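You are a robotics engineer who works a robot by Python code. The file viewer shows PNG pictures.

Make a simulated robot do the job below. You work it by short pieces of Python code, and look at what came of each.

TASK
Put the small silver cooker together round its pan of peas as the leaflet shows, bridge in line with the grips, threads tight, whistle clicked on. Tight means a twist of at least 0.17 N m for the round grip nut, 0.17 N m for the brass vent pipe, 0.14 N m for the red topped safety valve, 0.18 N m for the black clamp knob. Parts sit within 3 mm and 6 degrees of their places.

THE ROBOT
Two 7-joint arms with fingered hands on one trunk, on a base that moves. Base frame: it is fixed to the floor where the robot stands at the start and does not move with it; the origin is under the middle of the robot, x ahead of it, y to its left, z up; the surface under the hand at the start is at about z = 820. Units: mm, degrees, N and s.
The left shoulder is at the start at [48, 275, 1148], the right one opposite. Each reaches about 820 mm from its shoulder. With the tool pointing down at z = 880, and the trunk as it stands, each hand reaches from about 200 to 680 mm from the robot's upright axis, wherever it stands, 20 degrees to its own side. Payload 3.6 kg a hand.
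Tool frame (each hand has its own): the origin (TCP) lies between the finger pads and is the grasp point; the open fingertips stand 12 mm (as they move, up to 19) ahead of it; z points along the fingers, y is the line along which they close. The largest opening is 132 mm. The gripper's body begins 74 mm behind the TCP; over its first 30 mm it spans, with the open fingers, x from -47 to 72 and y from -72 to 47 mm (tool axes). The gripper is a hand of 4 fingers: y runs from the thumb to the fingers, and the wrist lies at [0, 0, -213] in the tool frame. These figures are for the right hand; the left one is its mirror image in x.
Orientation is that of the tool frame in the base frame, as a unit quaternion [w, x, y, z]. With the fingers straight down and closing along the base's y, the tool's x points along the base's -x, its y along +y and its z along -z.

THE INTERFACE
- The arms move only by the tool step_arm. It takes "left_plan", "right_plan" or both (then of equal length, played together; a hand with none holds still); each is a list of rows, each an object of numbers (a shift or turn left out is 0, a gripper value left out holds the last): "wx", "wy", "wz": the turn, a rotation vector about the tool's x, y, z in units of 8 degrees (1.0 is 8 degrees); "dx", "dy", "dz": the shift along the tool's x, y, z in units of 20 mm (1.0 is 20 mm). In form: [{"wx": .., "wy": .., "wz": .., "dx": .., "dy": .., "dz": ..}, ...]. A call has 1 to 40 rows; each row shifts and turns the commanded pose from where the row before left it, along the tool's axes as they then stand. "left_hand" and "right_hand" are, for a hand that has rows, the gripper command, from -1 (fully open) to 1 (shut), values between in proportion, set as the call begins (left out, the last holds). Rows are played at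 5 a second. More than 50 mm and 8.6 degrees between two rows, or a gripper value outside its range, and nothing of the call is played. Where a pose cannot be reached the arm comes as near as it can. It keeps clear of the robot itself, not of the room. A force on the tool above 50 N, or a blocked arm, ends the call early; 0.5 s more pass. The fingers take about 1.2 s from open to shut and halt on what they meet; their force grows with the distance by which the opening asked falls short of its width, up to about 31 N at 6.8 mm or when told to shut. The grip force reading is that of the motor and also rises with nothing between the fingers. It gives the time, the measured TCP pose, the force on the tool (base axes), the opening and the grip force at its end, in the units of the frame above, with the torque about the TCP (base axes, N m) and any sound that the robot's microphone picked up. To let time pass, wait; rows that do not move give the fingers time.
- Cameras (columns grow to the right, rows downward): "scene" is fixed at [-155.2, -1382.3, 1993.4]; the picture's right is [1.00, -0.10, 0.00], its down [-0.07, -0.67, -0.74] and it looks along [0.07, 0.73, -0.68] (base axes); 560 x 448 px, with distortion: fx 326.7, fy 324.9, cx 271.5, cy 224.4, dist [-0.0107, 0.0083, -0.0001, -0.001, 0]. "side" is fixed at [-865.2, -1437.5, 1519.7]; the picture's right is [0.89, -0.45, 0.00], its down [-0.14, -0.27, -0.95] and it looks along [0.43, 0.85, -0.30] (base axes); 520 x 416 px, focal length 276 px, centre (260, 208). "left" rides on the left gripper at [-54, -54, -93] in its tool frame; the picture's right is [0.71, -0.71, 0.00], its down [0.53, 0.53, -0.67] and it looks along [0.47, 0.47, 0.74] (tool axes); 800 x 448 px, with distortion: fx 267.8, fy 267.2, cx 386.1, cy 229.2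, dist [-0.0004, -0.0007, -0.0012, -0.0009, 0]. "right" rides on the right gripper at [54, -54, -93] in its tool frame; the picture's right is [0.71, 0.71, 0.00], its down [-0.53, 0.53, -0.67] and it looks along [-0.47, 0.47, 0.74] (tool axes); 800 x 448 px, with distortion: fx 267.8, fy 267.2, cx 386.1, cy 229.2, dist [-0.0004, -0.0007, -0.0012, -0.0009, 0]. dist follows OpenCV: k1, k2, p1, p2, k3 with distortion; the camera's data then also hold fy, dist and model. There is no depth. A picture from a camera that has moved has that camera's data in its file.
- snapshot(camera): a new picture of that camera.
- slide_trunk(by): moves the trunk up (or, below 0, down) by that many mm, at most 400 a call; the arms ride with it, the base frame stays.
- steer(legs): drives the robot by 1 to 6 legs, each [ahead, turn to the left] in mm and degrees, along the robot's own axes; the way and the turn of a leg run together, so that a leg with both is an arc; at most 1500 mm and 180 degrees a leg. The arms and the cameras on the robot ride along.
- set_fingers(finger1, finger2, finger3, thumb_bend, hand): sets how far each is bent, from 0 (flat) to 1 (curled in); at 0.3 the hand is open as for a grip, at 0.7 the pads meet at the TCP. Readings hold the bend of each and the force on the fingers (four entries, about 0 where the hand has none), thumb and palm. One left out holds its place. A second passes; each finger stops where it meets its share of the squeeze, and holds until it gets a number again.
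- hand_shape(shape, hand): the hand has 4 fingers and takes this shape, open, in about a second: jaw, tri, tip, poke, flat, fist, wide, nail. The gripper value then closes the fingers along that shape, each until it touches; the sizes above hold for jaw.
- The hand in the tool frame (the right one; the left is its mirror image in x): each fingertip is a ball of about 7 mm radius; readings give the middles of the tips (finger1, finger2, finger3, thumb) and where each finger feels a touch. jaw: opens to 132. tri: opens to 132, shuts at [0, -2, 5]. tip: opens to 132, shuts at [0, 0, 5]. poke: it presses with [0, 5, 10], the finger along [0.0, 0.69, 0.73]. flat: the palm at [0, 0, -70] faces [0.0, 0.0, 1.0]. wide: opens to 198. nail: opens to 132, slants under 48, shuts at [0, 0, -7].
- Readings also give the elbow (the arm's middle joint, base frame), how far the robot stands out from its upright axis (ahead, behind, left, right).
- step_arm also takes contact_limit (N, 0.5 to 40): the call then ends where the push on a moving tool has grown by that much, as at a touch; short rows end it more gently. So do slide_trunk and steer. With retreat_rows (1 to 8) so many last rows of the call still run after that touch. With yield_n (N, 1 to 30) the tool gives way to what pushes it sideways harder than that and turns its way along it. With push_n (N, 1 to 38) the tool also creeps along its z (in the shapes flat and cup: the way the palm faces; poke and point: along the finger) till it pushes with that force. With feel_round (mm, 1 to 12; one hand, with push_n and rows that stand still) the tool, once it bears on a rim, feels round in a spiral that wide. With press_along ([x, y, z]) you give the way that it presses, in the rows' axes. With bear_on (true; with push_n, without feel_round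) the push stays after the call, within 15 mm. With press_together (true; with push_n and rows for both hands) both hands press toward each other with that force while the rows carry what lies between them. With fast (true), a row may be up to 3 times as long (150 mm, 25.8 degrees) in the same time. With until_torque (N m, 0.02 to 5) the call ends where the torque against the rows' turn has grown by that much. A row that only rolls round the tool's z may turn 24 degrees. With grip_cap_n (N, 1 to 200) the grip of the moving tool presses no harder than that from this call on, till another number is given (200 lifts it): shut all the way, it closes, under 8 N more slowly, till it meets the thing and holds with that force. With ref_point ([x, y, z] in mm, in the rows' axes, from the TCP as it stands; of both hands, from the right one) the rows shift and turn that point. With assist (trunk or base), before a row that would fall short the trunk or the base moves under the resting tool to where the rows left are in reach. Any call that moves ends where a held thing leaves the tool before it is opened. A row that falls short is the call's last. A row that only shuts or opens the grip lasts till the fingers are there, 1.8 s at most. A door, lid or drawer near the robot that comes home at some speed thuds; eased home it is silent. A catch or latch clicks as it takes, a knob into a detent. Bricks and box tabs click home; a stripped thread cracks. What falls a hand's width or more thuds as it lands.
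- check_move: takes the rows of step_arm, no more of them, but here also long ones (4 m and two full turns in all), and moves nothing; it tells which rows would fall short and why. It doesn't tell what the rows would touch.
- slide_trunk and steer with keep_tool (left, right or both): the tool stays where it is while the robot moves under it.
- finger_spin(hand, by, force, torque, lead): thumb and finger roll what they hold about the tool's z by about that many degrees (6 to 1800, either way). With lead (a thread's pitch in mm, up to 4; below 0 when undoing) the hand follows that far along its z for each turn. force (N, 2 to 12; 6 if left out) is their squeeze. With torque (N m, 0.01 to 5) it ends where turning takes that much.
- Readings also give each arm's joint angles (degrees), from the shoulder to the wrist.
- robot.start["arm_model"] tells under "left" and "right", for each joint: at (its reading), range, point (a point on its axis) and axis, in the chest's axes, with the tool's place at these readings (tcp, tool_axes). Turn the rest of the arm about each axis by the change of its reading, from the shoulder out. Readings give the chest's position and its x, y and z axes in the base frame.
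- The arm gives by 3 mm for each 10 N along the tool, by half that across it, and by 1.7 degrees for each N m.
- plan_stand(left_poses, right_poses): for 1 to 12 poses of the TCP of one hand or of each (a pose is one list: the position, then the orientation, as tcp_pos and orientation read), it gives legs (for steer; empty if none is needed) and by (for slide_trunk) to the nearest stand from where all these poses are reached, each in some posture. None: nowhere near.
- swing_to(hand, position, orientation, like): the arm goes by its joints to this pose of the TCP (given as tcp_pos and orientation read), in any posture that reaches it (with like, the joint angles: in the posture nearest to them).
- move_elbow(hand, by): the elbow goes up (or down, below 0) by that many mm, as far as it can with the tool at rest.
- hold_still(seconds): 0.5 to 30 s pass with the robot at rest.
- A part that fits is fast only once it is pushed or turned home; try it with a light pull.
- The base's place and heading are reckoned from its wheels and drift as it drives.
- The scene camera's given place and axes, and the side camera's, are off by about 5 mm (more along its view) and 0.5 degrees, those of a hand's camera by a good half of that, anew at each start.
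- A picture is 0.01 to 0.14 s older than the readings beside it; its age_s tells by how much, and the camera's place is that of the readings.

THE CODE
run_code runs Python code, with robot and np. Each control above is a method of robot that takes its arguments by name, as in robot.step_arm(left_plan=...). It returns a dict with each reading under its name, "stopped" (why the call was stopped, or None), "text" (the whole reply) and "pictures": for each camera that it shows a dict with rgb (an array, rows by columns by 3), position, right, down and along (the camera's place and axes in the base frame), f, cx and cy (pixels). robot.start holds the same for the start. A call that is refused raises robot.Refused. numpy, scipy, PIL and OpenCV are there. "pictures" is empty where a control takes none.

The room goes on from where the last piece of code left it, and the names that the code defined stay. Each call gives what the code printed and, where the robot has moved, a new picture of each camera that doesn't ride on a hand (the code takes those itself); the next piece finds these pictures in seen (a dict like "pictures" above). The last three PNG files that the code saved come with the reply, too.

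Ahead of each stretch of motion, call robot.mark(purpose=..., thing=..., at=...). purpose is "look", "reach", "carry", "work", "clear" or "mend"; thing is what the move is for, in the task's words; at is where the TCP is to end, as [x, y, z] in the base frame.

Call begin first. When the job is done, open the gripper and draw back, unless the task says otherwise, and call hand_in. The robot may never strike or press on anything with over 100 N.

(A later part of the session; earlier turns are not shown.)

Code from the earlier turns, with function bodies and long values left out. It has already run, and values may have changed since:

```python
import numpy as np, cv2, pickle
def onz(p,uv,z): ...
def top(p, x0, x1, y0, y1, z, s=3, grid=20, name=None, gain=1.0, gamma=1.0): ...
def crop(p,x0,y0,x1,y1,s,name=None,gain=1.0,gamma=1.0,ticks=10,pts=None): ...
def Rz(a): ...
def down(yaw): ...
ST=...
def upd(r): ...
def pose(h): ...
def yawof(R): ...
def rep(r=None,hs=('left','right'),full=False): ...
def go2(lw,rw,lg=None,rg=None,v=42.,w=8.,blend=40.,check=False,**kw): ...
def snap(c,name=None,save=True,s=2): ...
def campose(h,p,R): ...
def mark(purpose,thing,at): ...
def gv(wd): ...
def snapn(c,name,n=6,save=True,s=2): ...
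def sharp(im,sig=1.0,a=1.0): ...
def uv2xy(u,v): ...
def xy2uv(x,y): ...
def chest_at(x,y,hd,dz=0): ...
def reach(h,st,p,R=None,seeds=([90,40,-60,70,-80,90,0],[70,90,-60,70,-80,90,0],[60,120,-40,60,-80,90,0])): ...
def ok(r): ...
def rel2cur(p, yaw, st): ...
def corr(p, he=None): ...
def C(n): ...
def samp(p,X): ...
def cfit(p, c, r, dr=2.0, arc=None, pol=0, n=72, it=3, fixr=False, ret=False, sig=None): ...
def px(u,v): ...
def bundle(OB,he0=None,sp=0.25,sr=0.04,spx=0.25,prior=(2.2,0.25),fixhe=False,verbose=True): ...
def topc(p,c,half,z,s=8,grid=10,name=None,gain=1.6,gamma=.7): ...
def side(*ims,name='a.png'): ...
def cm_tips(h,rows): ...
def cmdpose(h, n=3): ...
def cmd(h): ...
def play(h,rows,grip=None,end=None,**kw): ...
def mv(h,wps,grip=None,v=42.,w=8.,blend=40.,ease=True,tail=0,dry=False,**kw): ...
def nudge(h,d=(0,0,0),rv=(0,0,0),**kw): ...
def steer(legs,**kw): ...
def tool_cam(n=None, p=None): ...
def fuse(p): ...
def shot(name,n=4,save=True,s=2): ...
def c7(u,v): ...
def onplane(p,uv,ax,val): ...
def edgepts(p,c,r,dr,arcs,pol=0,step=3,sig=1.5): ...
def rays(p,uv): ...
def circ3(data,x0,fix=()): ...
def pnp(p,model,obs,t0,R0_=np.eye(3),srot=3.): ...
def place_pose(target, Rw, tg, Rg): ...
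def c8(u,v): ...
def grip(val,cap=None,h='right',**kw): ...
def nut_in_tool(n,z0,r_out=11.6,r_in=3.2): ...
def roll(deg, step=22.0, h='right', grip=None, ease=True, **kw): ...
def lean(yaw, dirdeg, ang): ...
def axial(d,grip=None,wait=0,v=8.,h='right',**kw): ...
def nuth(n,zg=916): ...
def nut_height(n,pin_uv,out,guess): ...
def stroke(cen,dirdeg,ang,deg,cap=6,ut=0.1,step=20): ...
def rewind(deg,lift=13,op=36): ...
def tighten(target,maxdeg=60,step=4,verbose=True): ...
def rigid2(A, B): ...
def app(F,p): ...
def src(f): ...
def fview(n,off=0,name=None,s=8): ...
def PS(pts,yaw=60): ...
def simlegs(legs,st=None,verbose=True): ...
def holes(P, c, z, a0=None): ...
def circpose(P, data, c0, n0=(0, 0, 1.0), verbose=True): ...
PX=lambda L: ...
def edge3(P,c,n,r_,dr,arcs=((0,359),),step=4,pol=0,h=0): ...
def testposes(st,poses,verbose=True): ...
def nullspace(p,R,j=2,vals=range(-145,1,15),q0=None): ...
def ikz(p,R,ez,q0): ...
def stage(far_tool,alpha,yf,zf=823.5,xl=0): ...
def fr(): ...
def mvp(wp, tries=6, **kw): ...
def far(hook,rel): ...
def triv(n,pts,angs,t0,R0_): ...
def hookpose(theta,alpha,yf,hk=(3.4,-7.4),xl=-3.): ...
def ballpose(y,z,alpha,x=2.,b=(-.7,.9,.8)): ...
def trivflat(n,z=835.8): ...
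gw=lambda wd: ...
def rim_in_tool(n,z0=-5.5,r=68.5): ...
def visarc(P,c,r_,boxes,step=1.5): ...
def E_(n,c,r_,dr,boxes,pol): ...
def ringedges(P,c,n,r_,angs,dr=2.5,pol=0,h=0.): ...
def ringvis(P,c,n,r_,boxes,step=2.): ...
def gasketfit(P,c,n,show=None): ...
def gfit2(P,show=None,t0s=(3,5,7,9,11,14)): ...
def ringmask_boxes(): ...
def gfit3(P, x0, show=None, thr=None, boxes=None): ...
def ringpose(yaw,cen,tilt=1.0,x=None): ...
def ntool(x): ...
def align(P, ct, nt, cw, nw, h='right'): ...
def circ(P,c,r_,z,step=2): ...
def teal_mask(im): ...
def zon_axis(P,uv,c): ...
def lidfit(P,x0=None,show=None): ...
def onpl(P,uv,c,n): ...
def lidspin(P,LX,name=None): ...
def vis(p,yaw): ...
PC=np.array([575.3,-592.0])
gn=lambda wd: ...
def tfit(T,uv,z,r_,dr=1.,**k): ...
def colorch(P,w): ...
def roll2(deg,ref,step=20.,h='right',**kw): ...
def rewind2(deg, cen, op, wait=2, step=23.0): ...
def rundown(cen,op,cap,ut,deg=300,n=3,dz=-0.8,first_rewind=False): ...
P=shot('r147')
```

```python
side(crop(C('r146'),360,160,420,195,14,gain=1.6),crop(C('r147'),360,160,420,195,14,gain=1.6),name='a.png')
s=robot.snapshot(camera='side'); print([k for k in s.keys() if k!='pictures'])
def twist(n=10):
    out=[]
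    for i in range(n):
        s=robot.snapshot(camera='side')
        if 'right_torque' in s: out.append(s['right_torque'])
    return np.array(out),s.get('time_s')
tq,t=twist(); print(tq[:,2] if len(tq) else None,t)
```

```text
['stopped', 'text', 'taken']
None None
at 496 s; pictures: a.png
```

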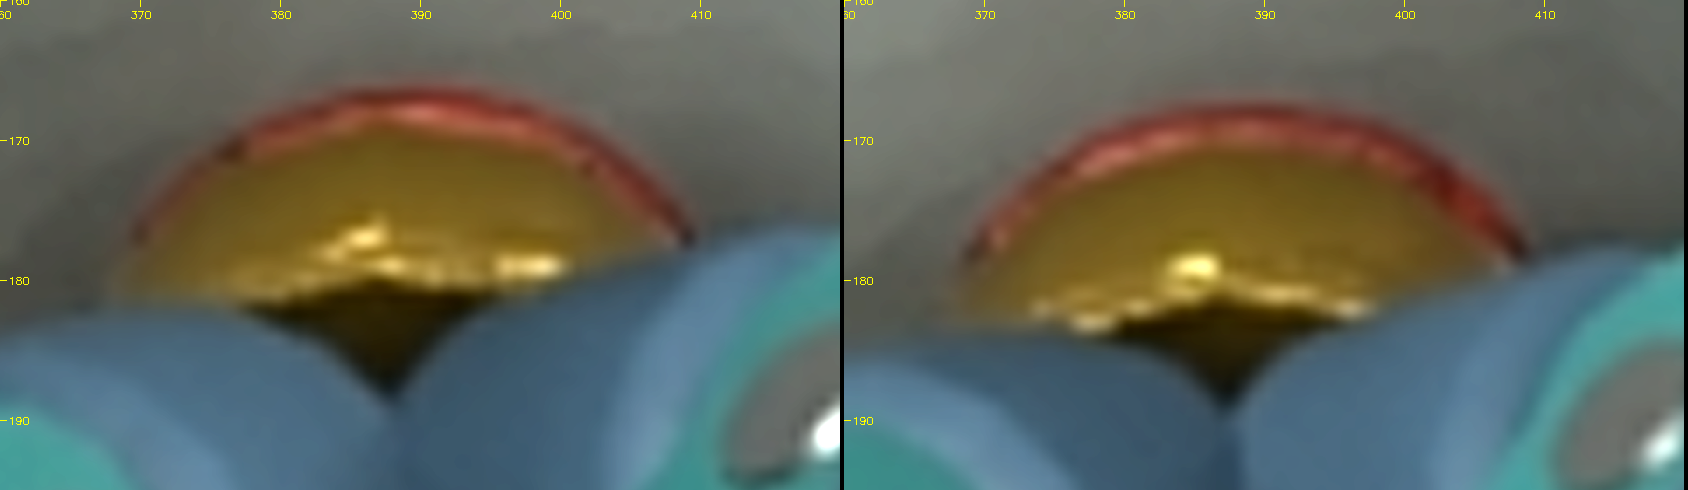

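```python
p,R=cmd('right'); print(p, C('r147')['tp'][0])
mark('work','brass vent pipe',[584.3,-533,949])
r=play('right',[dict(dx=0.)]*2,gv(33),(p,R))
r=mv('right',[(np.array([584.4,-533.0,949.2]),R)],v=5,contact_limit=4); rep(r,'right')
P=shot('r148',save=False); crop(P,335,160,445,290,8,name='a.png',gain=1.4)
```

```text
[ 584.83 -532.5   961.17] [ 585.96 -532.51  961.24]
   -> off target by [1.1 2.  0.9] [ 0.23 -0.11 -0.15]
stopped: None t 498.9
right p [ 585.5 -531.   950.1] yaw -41.6 z [0.002, 0.006, -1.0] F [-0.8, 0.3, -0.1] T [-0.02, 0.01, 0.01] w 32.6 g 0.0 jaw ff [0.0, 0.0, 0.1, 0.1, 0.1, 0.0] q [2.6, 136.6, -54.5, 97.1, -31.3, 50.0, 114.6]
   right joints allow a turn about the tool's z of : [80.0, -300.0]
at 499 s; pictures: scene, side, a.png
```

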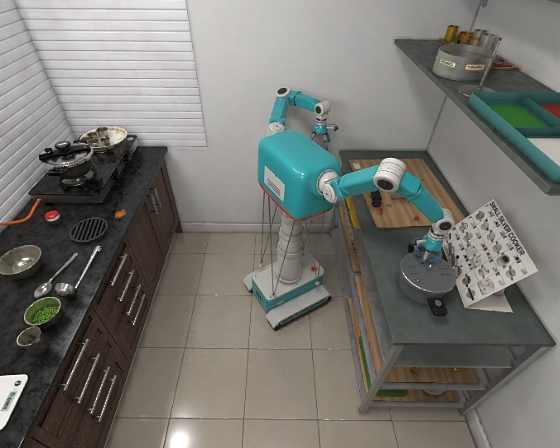

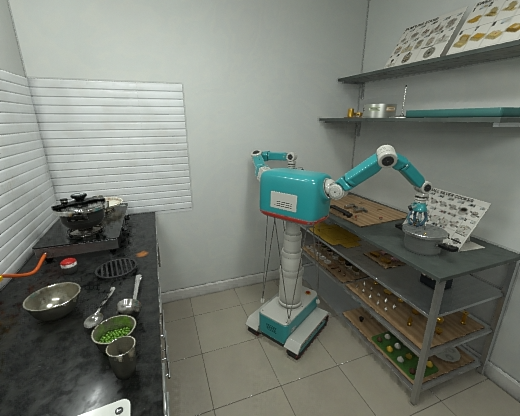

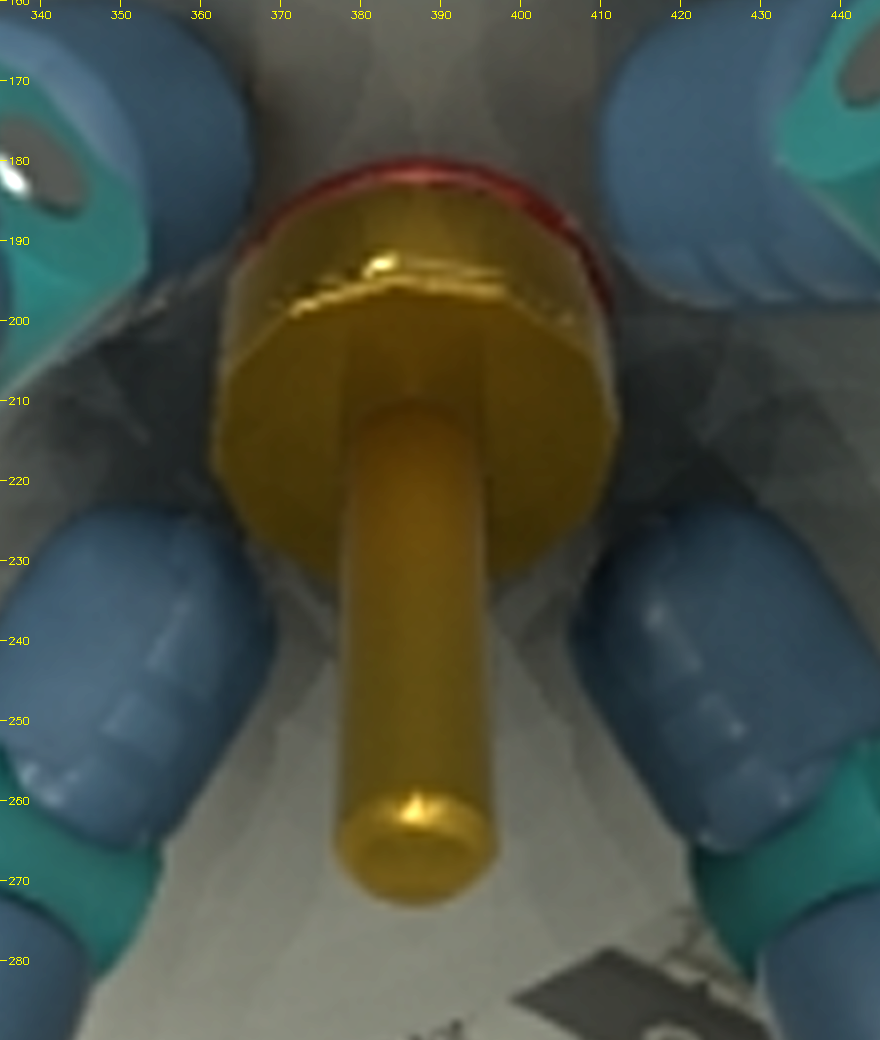

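```python
def tw(): return -np.dot(ST['right_torque'],pose('right')[1][:,2])
def twmean(n=3):
    v=[tw()]
    for i in range(n): 
        p,R=cmd('right'); play('right',[dict(dx=0.)],None,(p,R)); v.append(tw())
    return v
def tighten2(target,maxdeg=40,step=3,**kw):
    tot=0
    while tot<maxdeg:
        p,R=cmd('right'); r=play('right',[dict(wz=step/8.)],None,(p,R@Rz(step)),**kw); tot+=step; v=[tw()]
        if v[0]>=target-.02: v=twmean(2)
        print(tot,'yaw %.1f'%yawof(pose('right')[1]),'twist',np.round(v,2),'F',ST['right_force'],'ff',ST['right_finger forces'],r['stopped'],[l for l in r['text'].split('\n') if 'sound' in l or 'hear' in l])
        if (len(v)>1 and np.mean(v[1:])>=target-.01) or r['stopped']: break
r=grip(1,14); print('zero',tw())
tighten2(0.25,maxdeg=36,step=3)
P=shot('r149')
```

```text
stopped: None t 500.8
right p [ 584.7 -533.   950.9] yaw -41.7 z [0.001, 0.004, -1.0] F [0.9, -0.3, -0.1] T [-0.06, 0.0, -0.03] w 18.7 g 14.1 jaw ff [10.7, 12.7, 12.3, 0.0, 12.5, 0.0] q [2.6, 136.7, -54.6, 97.2, -31.3, 49.9, 114.6]
   left_mean force : [0.03, 0.0, 0.07]
   right_mean force : [0.07, -0.48, -0.02]
   right_touch : [[11.3, 0.4, 2.8], [0.1, 10.6, 4.4], [-11.8, 0.0, 3.9], [-0.4, -12.0, 4.1]]
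   right joints allow a turn about the tool's z of : [80.0, -300.0]
   tips [[15.1, -0.1, 4.3], [0.0, 15.1, 4.8], [-16.0, -0.2, 5.0], [0.3, -14.8, 4.6]]
zero -0.029914402601489563
3 yaw -44.3 twist [0.04] F [0.8, -0.3, 0.7] ff [11.5, 12.7, 12.8, 0.0, 12.6, 0.1] None []
6 yaw -47.1 twist [0.15] F [1.3, -1.0, 0.7] ff [11.2, 12.6, 13.2, 0.1, 12.8, 0.0] None []
9 yaw -50.2 twist [0.17] F [0.5, -0.3, 0.7] ff [11.2, 12.4, 13.5, 0.0, 12.9, 0.1] None []
12 yaw -52.8 twist [0.13] F [3.1, -0.6, 0.4] ff [11.4, 12.9, 15.8, 0.0, 11.2, 0.0] None []
15 yaw -55.9 twist [0.15] F [2.5, -1.4, 0.1] ff [11.8, 12.9, 16.7, 0.0, 11.5, 0.1] None []
18 yaw -58.8 twist [0.2] F [1.6, -0.2, 0.0] ff [12.0, 13.0, 17.0, 0.1, 11.8, 0.0] None []
21 yaw -62.0 twist [0.26 0.16 0.14] F [3.0, -0.5, -0.6] ff [11.8, 12.7, 17.1, 0.0, 10.1, 0.1] None []
24 yaw -65.1 twist [0.26 0.24 0.21] F [3.3, 0.5, -0.4] ff [12.3, 13.2, 18.8, 0.1, 10.0, 0.0] None []
27 yaw -68.0 twist [0.3  0.29 0.27] F [4.5, -0.9, -0.3] ff [12.6, 14.2, 19.3, 0.0, 10.3, 0.1] None []
at 511 s; pictures: scene, side, r149.png
```

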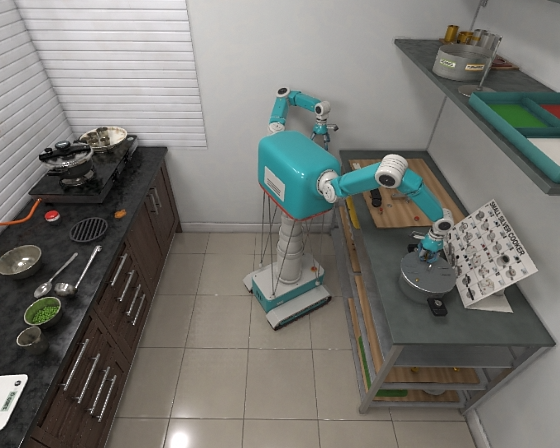

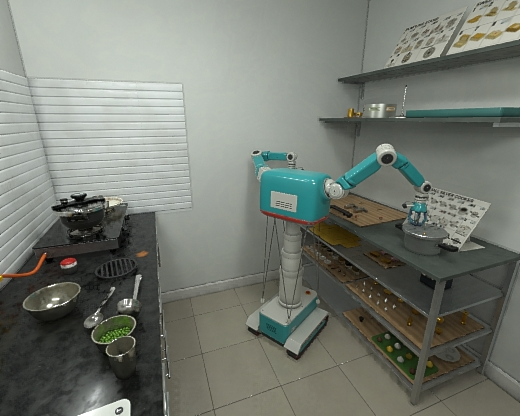

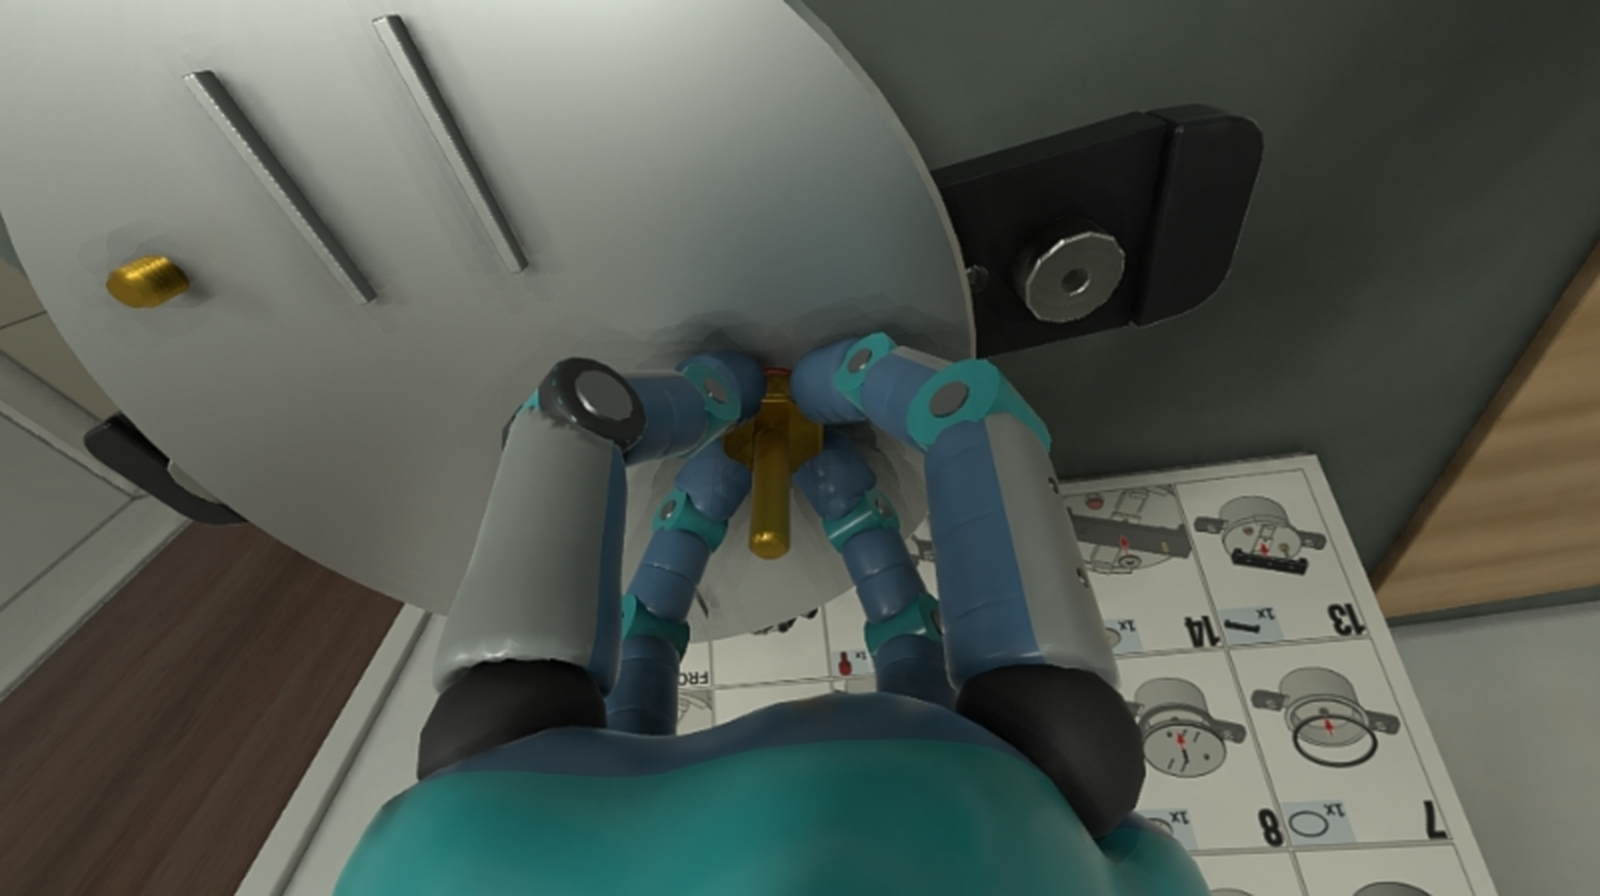

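```python
P=C('r149')
for z in (934.6,935.4):
    a=visarc(P,np.r_[PC,z],107.15,[(820,30,985,350),(10,230,430,620),(690,610,800,645)]); f=cfit(P,np.r_[574.9,-591.9,z],107.15,dr=3,arc=a,pol=-1); print(z,f['c'],f['r'])
print('nut',onz(P,px(1074,278),912.3),onz(P,px(1074,278),913))
top(P,480,545,-660,-555,938.2,s=10,grid=10,name='a.png',gain=1.3)
print(P['tp'][0],cmd('right')[0])
```

```text
934.6 [ 574.43 -591.11  934.6 ] 108.71177162015584
935.4 [ 573.99 -590.46  935.4 ] 107.92359067815825
nut [ 595.27 -453.59  912.3 ] [ 594.83 -453.85  913.  ]
[ 585.15 -531.54  950.09] [ 584.4 -533.   949.2]
at 511 s; pictures: a.png
```

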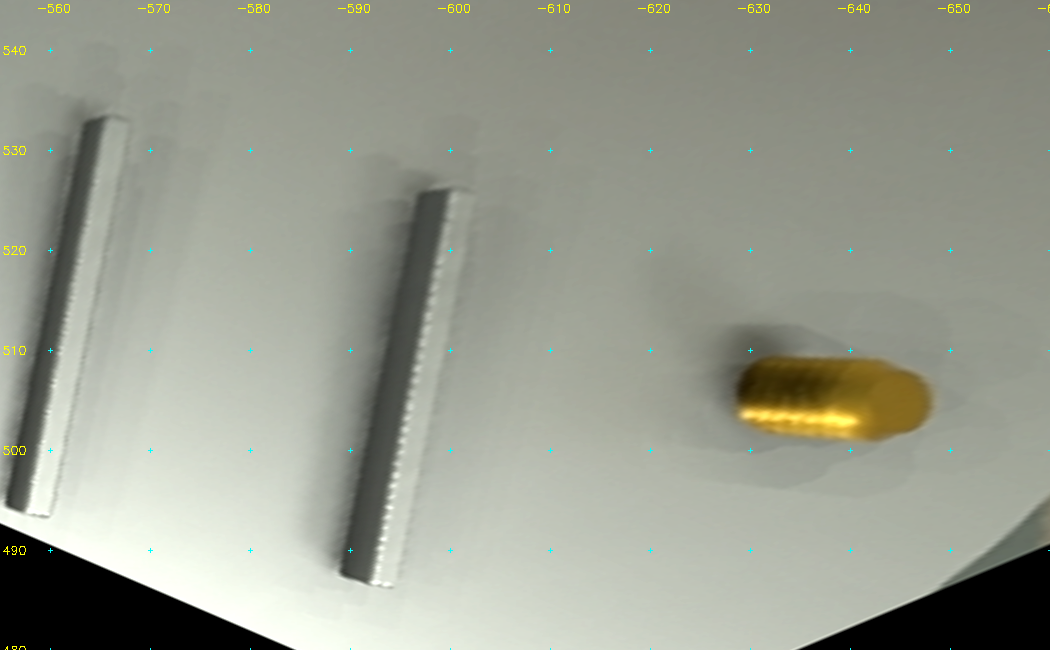

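```python
mark('mend','lid',[582,-532.6,949])
p,R=cmd('right')
r=mv('right',[(p+[-2.4,0.5,0],R@Rz(-11))],v=2,w=4,ease=False,tail=1); rep(r,'right')
P=shot('r150',save=False)
def railaz(P,z=938.2,c=None,name=None):
    im=top(P,480,545,-660,-555,z,s=10,grid=10,name=name,gain=1.3)
a=visarc(P,np.r_[PC,935.8],107.15,[(860,30,1010,350),(10,150,430,620),(690,610,800,645)]); f=cfit(P,np.r_[574.9,-591.9,935.8],107.15,dr=3,arc=a,pol=-1); print(f['c'],f['r'])
railaz(P,939,name='a.png')
```

```text
-> off target by [ 0.2 -0.5  0.5] [-0.1  -0.24 -0.06]
stopped: None t 512.3
right p [ 582.2 -533.   949.7] yaw -57.5 z [0.004, -0.0, -1.0] F [2.0, -0.7, -0.1] T [0.03, -0.06, 0.01] w 16.8 g 14.6 jaw ff [9.5, 10.4, 11.3, 0.0, 9.9, 0.0] q [-0.4, 138.2, -54.1, 97.7, -27.9, 48.3, 128.1]
   right_touch : [[11.0, 3.4, 10.2], [0.1, 11.1, 8.4], [-11.9, 0.0, 6.4], [-0.4, -10.7, 4.0]]
   right joints allow a turn about the tool's z of : [60.0, -320.0]
[ 574.12 -590.22  935.8 ] 106.87945161971484
at 512 s; pictures: scene, side, a.png
```

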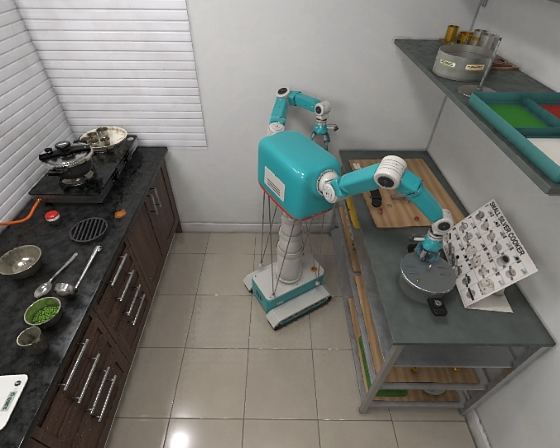

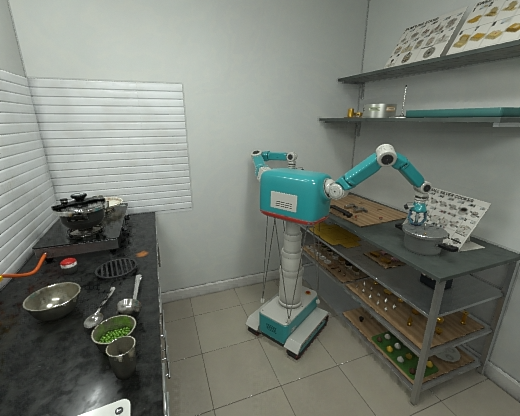

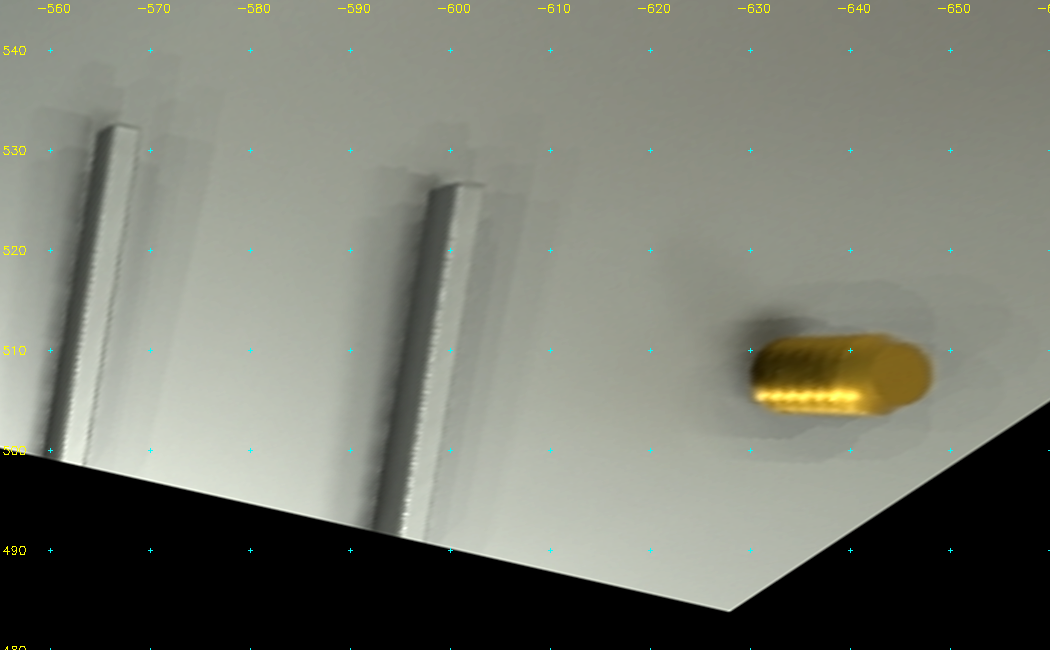

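```python
mark('clear','brass vent pipe',[584,-532,1005])
p,R=cmd('right'); y0=yawof(R)
r=play('right',[dict(dx=0.)]*2,gv(38),(p,R))
VV=np.array([747.6,-175.0,842.])
mark('reach','red topped safety valve',[747.6,-175,843])
wp=[(np.array([584,-532,1003.]),down(y0+8)),(np.array([660,-370,1005.]),down(y0+70)),(np.array([740,-190,930.]),down(y0+130)),(np.r_[VV[:2],880.],down(y0+140))]
mv('right',wp,dry=True)
r=mv('right',wp,w=8.4,blend=22); rep(r,'right')
P=shot('r151',save=False); side(crop(P,350,130,430,210,10,gain=1.5),topc(P,VV,20,840.5,s=20,grid=5),name='a.png')
```

```text
19 rows every row is in reach
right fingertips at the last pose, as now bent (base frame): [[744.0, -200.0, 875.0], [722.0, -172.0, 875.0], [751.0, -150.0, 875.0], [773.0, -178.0, 874.0]]
   -> off target by [-1.3  0.2 -0.5] [-0.31  0.18 -0.28]
stopped: None t 519.8
right p [ 746.3 -174.8  879.5] yaw 82.3 z [-0.003, -0.005, -1.0] F [0.5, -0.3, 0.2] T [-0.04, -0.02, 0.03] w 37.3 g 0.1 jaw ff [0.0, 0.0, 0.0, 0.0, 0.0, 0.0] q [58.7, 66.4, -51.1, 83.5, -97.3, 91.6, 58.4]
   right joints allow a turn about the tool's z of : [110.0, -230.0]
at 520 s; pictures: scene, side, a.png
```

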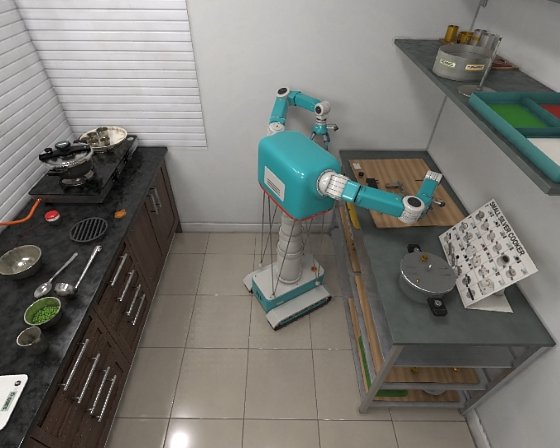

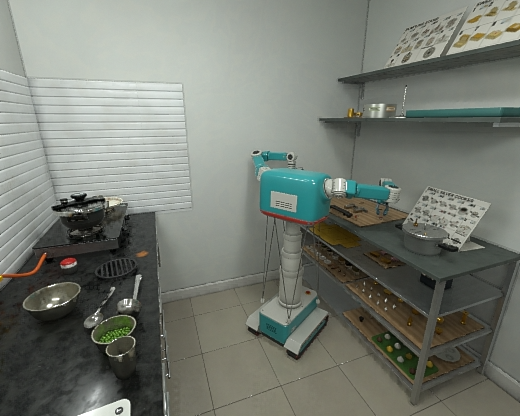

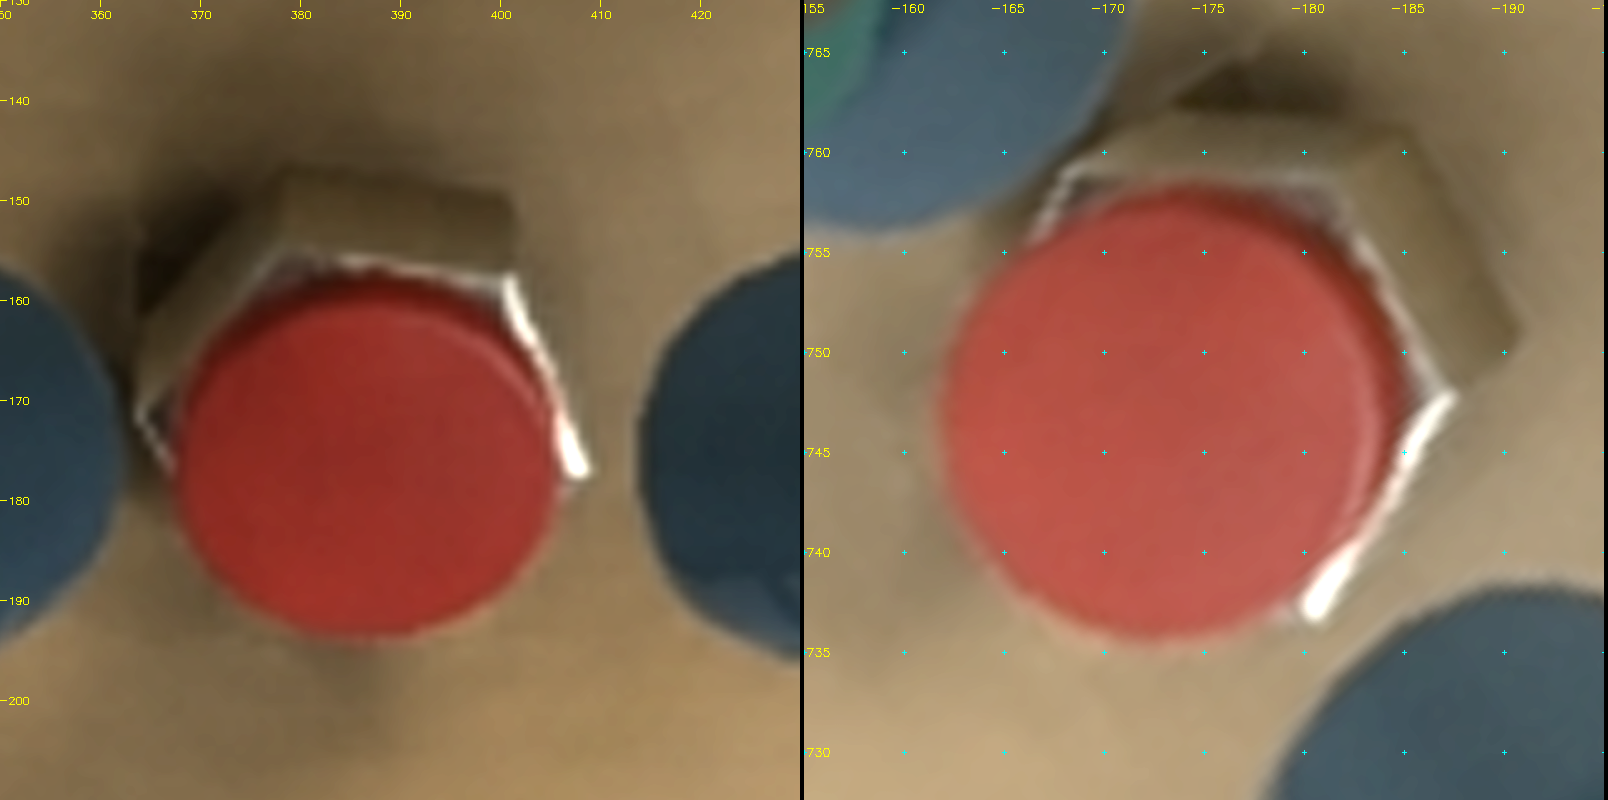

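```python
VV=np.array([747.8,-174.3,840.5]); P=C('r151'); off=cmd('right')[0]-P['tp'][0]; print(off)
R=down(103.5); t=np.r_[VV[:2]+off[:2]*.5,849.]
r=mv('right',[(t,R)],grip=gv(34),v=12); rep(r,'right')
r=mv('right',[(t-[0,0,6],R)],v=3,ease=False,contact_limit=2.5); rep(r,'right'); fr()
P=shot('r152',save=False); crop(P,335,160,445,290,8,name='a.png',gain=1.4)
```

```text
[ 0.42 -0.39  0.65]
   -> off target by [-0.71  0.4   0.7 ] [ 0.02 -0.16  0.31]
stopped: None t 521.0
right p [ 747.3 -174.1  849.7] yaw 103.8 z [0.003, 0.0, -1.0] F [0.5, 0.3, -0.2] T [0.02, 0.04, -0.03] w 33.4 g 0.0 jaw ff [0.0, 0.0, 0.1, 0.0, 0.0, 0.0] q [56.7, 65.3, -52.9, 82.8, -98.7, 87.7, 36.8]
   right joints allow a turn about the tool's z of : [130.0, -210.0]
   -> off target by [-0.61  0.5   0.1 ] [-0.07 -0.09  0.15]
stopped: None t 521.7
right p [ 747.4 -174.   843.1] yaw 103.6 z [0.002, -0.001, -1.0] F [-0.3, 0.2, 0.7] T [0.01, 0.01, -0.01] w 33.4 g 0.1 jaw ff [0.0, 0.0, 0.0, 0.0, 0.0, 0.1] q [56.3, 65.0, -53.1, 82.4, -99.0, 87.1, 36.8]
   right joints allow a turn about the tool's z of : [150.0, -210.0]
   tips [[23.1, -0.4, 4.7], [-0.4, 22.9, 5.3], [-23.1, -0.4, 4.6], [-0.2, -23.4, 4.5]] [0.6, 0.6, 0.6, 0.6] 
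   touch [[11.0, 3.4, 10.2], [0.1, 11.1, 8.4], [-11.9, 0.0, 6.4], [-0.4, -10.7, 4.0]]
at 522 s; pictures: scene, side, a.png
```

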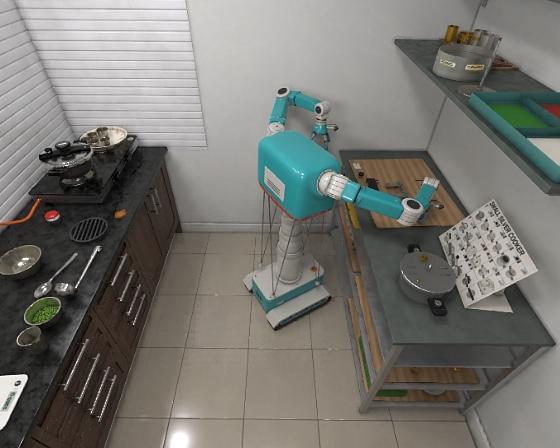

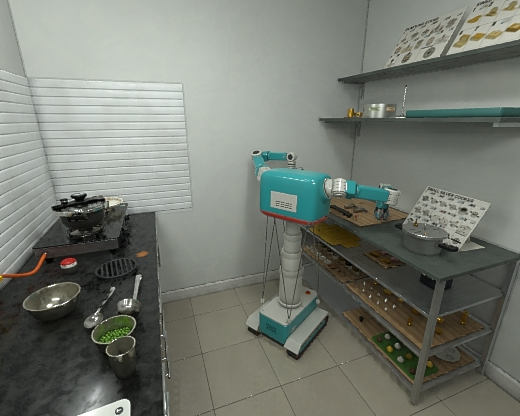

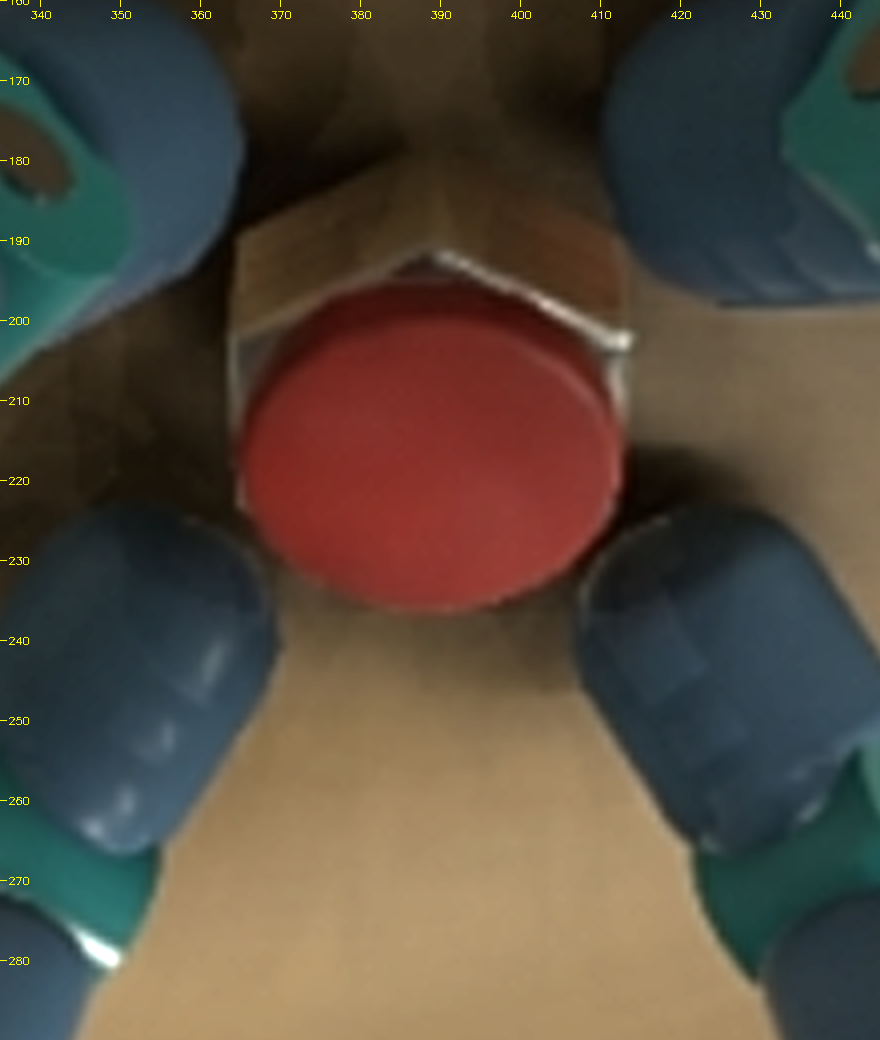

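```python
r=grip(1,10); fr()
mark('carry','red topped safety valve',[507.7,-633.5,951])
r=axial(-14,v=7); rep(r,'right')
P=shot('r153',save=False); crop(P,335,160,445,290,8,name='a.png',gain=1.4)
V2=np.array([507.7,-633.5,935.3])
wp=[(np.array([730,-200,950.]),down(112)),(np.array([590,-420,1025.]),down(170)),(V2+[0,0,75],down(228)),(V2+[0,0,52],down(235))]
mv('right',wp+[(V2+[0,0,13],down(235))],dry=True)
```

```text
stopped: None t 522.6
right p [ 746.5 -173.8  844.3] yaw 103.6 z [0.003, 0.0, -1.0] F [0.1, 0.5, 2.8] T [0.0, 0.01, 0.0] w 17.5 g 9.5 jaw ff [1.8, 3.4, 2.7, 0.1, 1.8, 0.1] q [56.3, 65.0, -53.1, 82.6, -99.0, 87.1, 36.9]
   left_mean force : [0.08, -0.04, -0.2]
   right_mean force : [0.24, 0.14, 2.11]
   right_touch : [[13.9, -0.4, 5.7], [0.4, 13.9, 8.9], [-13.5, 0.7, 7.7], [0.4, -12.7, 5.6]]
   right joints allow a turn about the tool's z of : [150.0, -210.0]
   tips [[17.7, 0.2, 5.7], [0.4, 17.3, 5.5], [-17.6, 0.0, 5.5], [-0.1, -17.1, 6.7]]
   tips [[17.7, 0.2, 5.7], [0.4, 17.3, 5.5], [-17.6, 0.0, 5.5], [-0.1, -17.1, 6.7]] [0.63, 0.63, 0.64, 0.65] 
   touch [[13.9, -0.4, 5.7], [0.4, 13.9, 8.9], [-13.5, 0.7, 7.7], [0.4, -12.7, 5.6]]
stopped: None t 523.4
right p [ 747.6 -174.7  856.2] yaw 103.6 z [0.001, 0.002, -1.0] F [0.0, 0.2, 0.1] T [0.03, -0.04, -0.01] w 20.5 g 9.8 jaw ff [8.9, 9.1, 8.9, 0.1, 9.1, 0.1] q [57.3, 65.7, -52.6, 82.8, -98.2, 88.4, 36.9]
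   right_touch : [[13.2, -0.2, 5.1], [0.0, 11.8, 5.2], [-11.8, 0.0, 5.7], [0.1, -11.9, 5.5]]
   right joints allow a turn about the tool's z of : [130.0, -210.0]
20 rows every row is in reach
right fingertips at the last pose, as now bent (base frame): [[517.0, -620.0, 943.0], [520.0, -643.0, 943.0], [498.0, -647.0, 943.0], [494.0, -624.0, 944.0]]
at 523 s; pictures: scene, side, a.png
```

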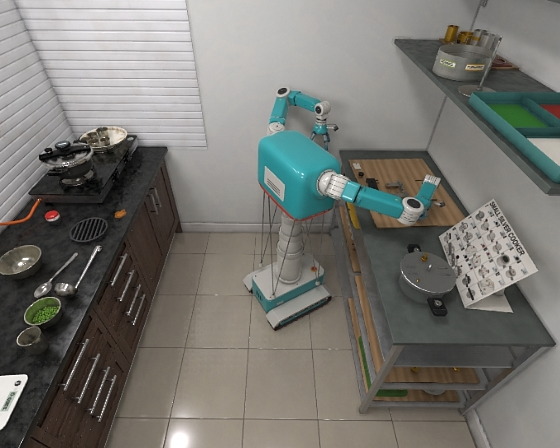

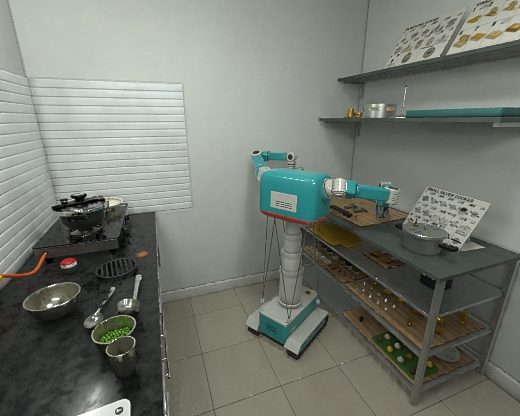

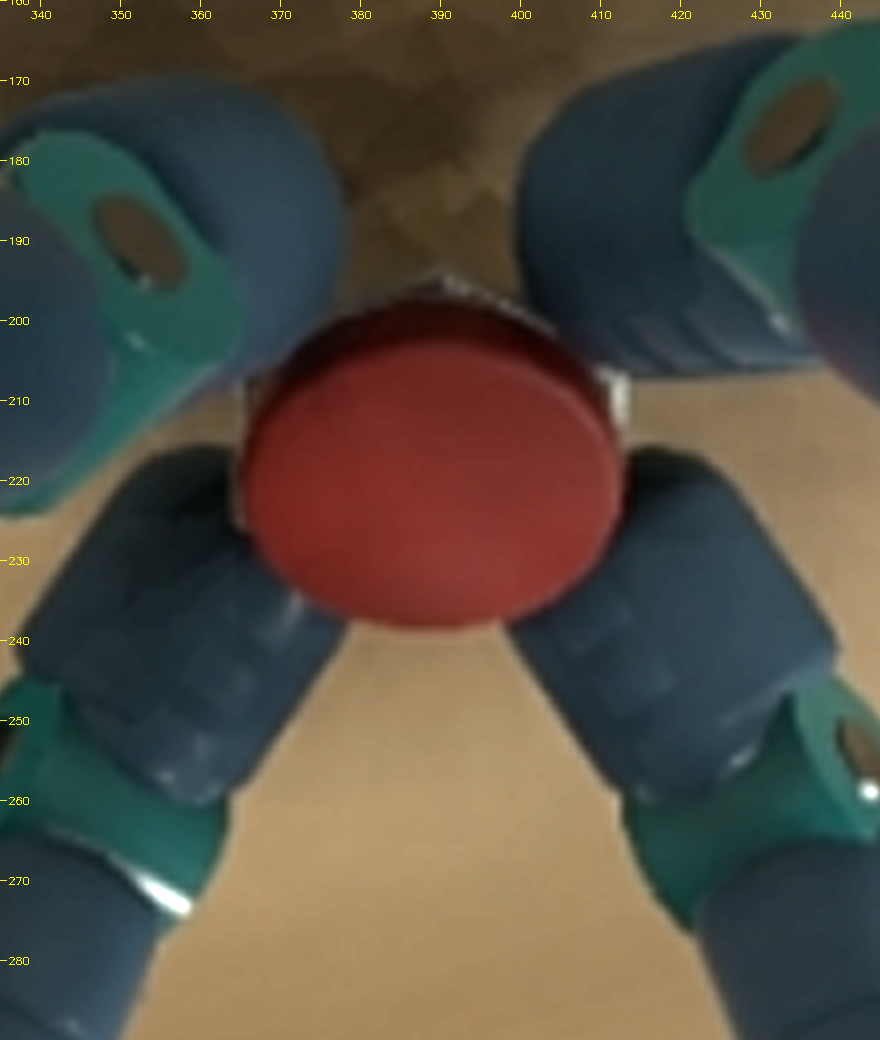

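```python
r=mv('right',wp,w=8.4); rep(r,'right'); fr()
P=shot('r154'); crop(P,340,130,440,260,8,name='a.png',gain=1.4,pts=np.vstack([circ(P,V2,4,935.3,20),circ(P,V2,3.2,944.3,20)]))
```

```text
-> off target by [-0.1 -0.6 -0.7] [-0.2  -0.11 -0.08]
stopped: None t 527.6
right p [ 507.6 -634.1  986.6] yaw -125.1 z [0.002, -0.004, -1.0] F [0.0, 0.3, 0.0] T [-0.05, 0.01, -0.01] w 20.4 g 9.8 jaw ff [8.5, 9.0, 8.2, 0.1, 9.0, 0.0] q [61.4, 139.2, -95.2, 88.7, -56.8, 71.2, -165.9]
   right_touch : [[13.6, -0.2, 5.7], [-0.2, 11.7, 5.1], [-11.1, 0.3, 4.9], [-0.3, -12.1, 5.2]]
   right joints allow a turn about the tool's z of : [360.0, -10.0]
   tips [[17.4, 0.4, 5.0], [-0.3, 15.8, 5.5], [-16.3, -0.6, 5.3], [0.0, -16.0, 4.9]] [0.64, 0.65, 0.65, 0.64] 
   touch [[13.6, -0.2, 5.7], [-0.2, 11.7, 5.1], [-11.1, 0.3, 4.9], [-0.3, -12.1, 5.2]]
at 528 s; pictures: scene, side, r154.png, a.png
```

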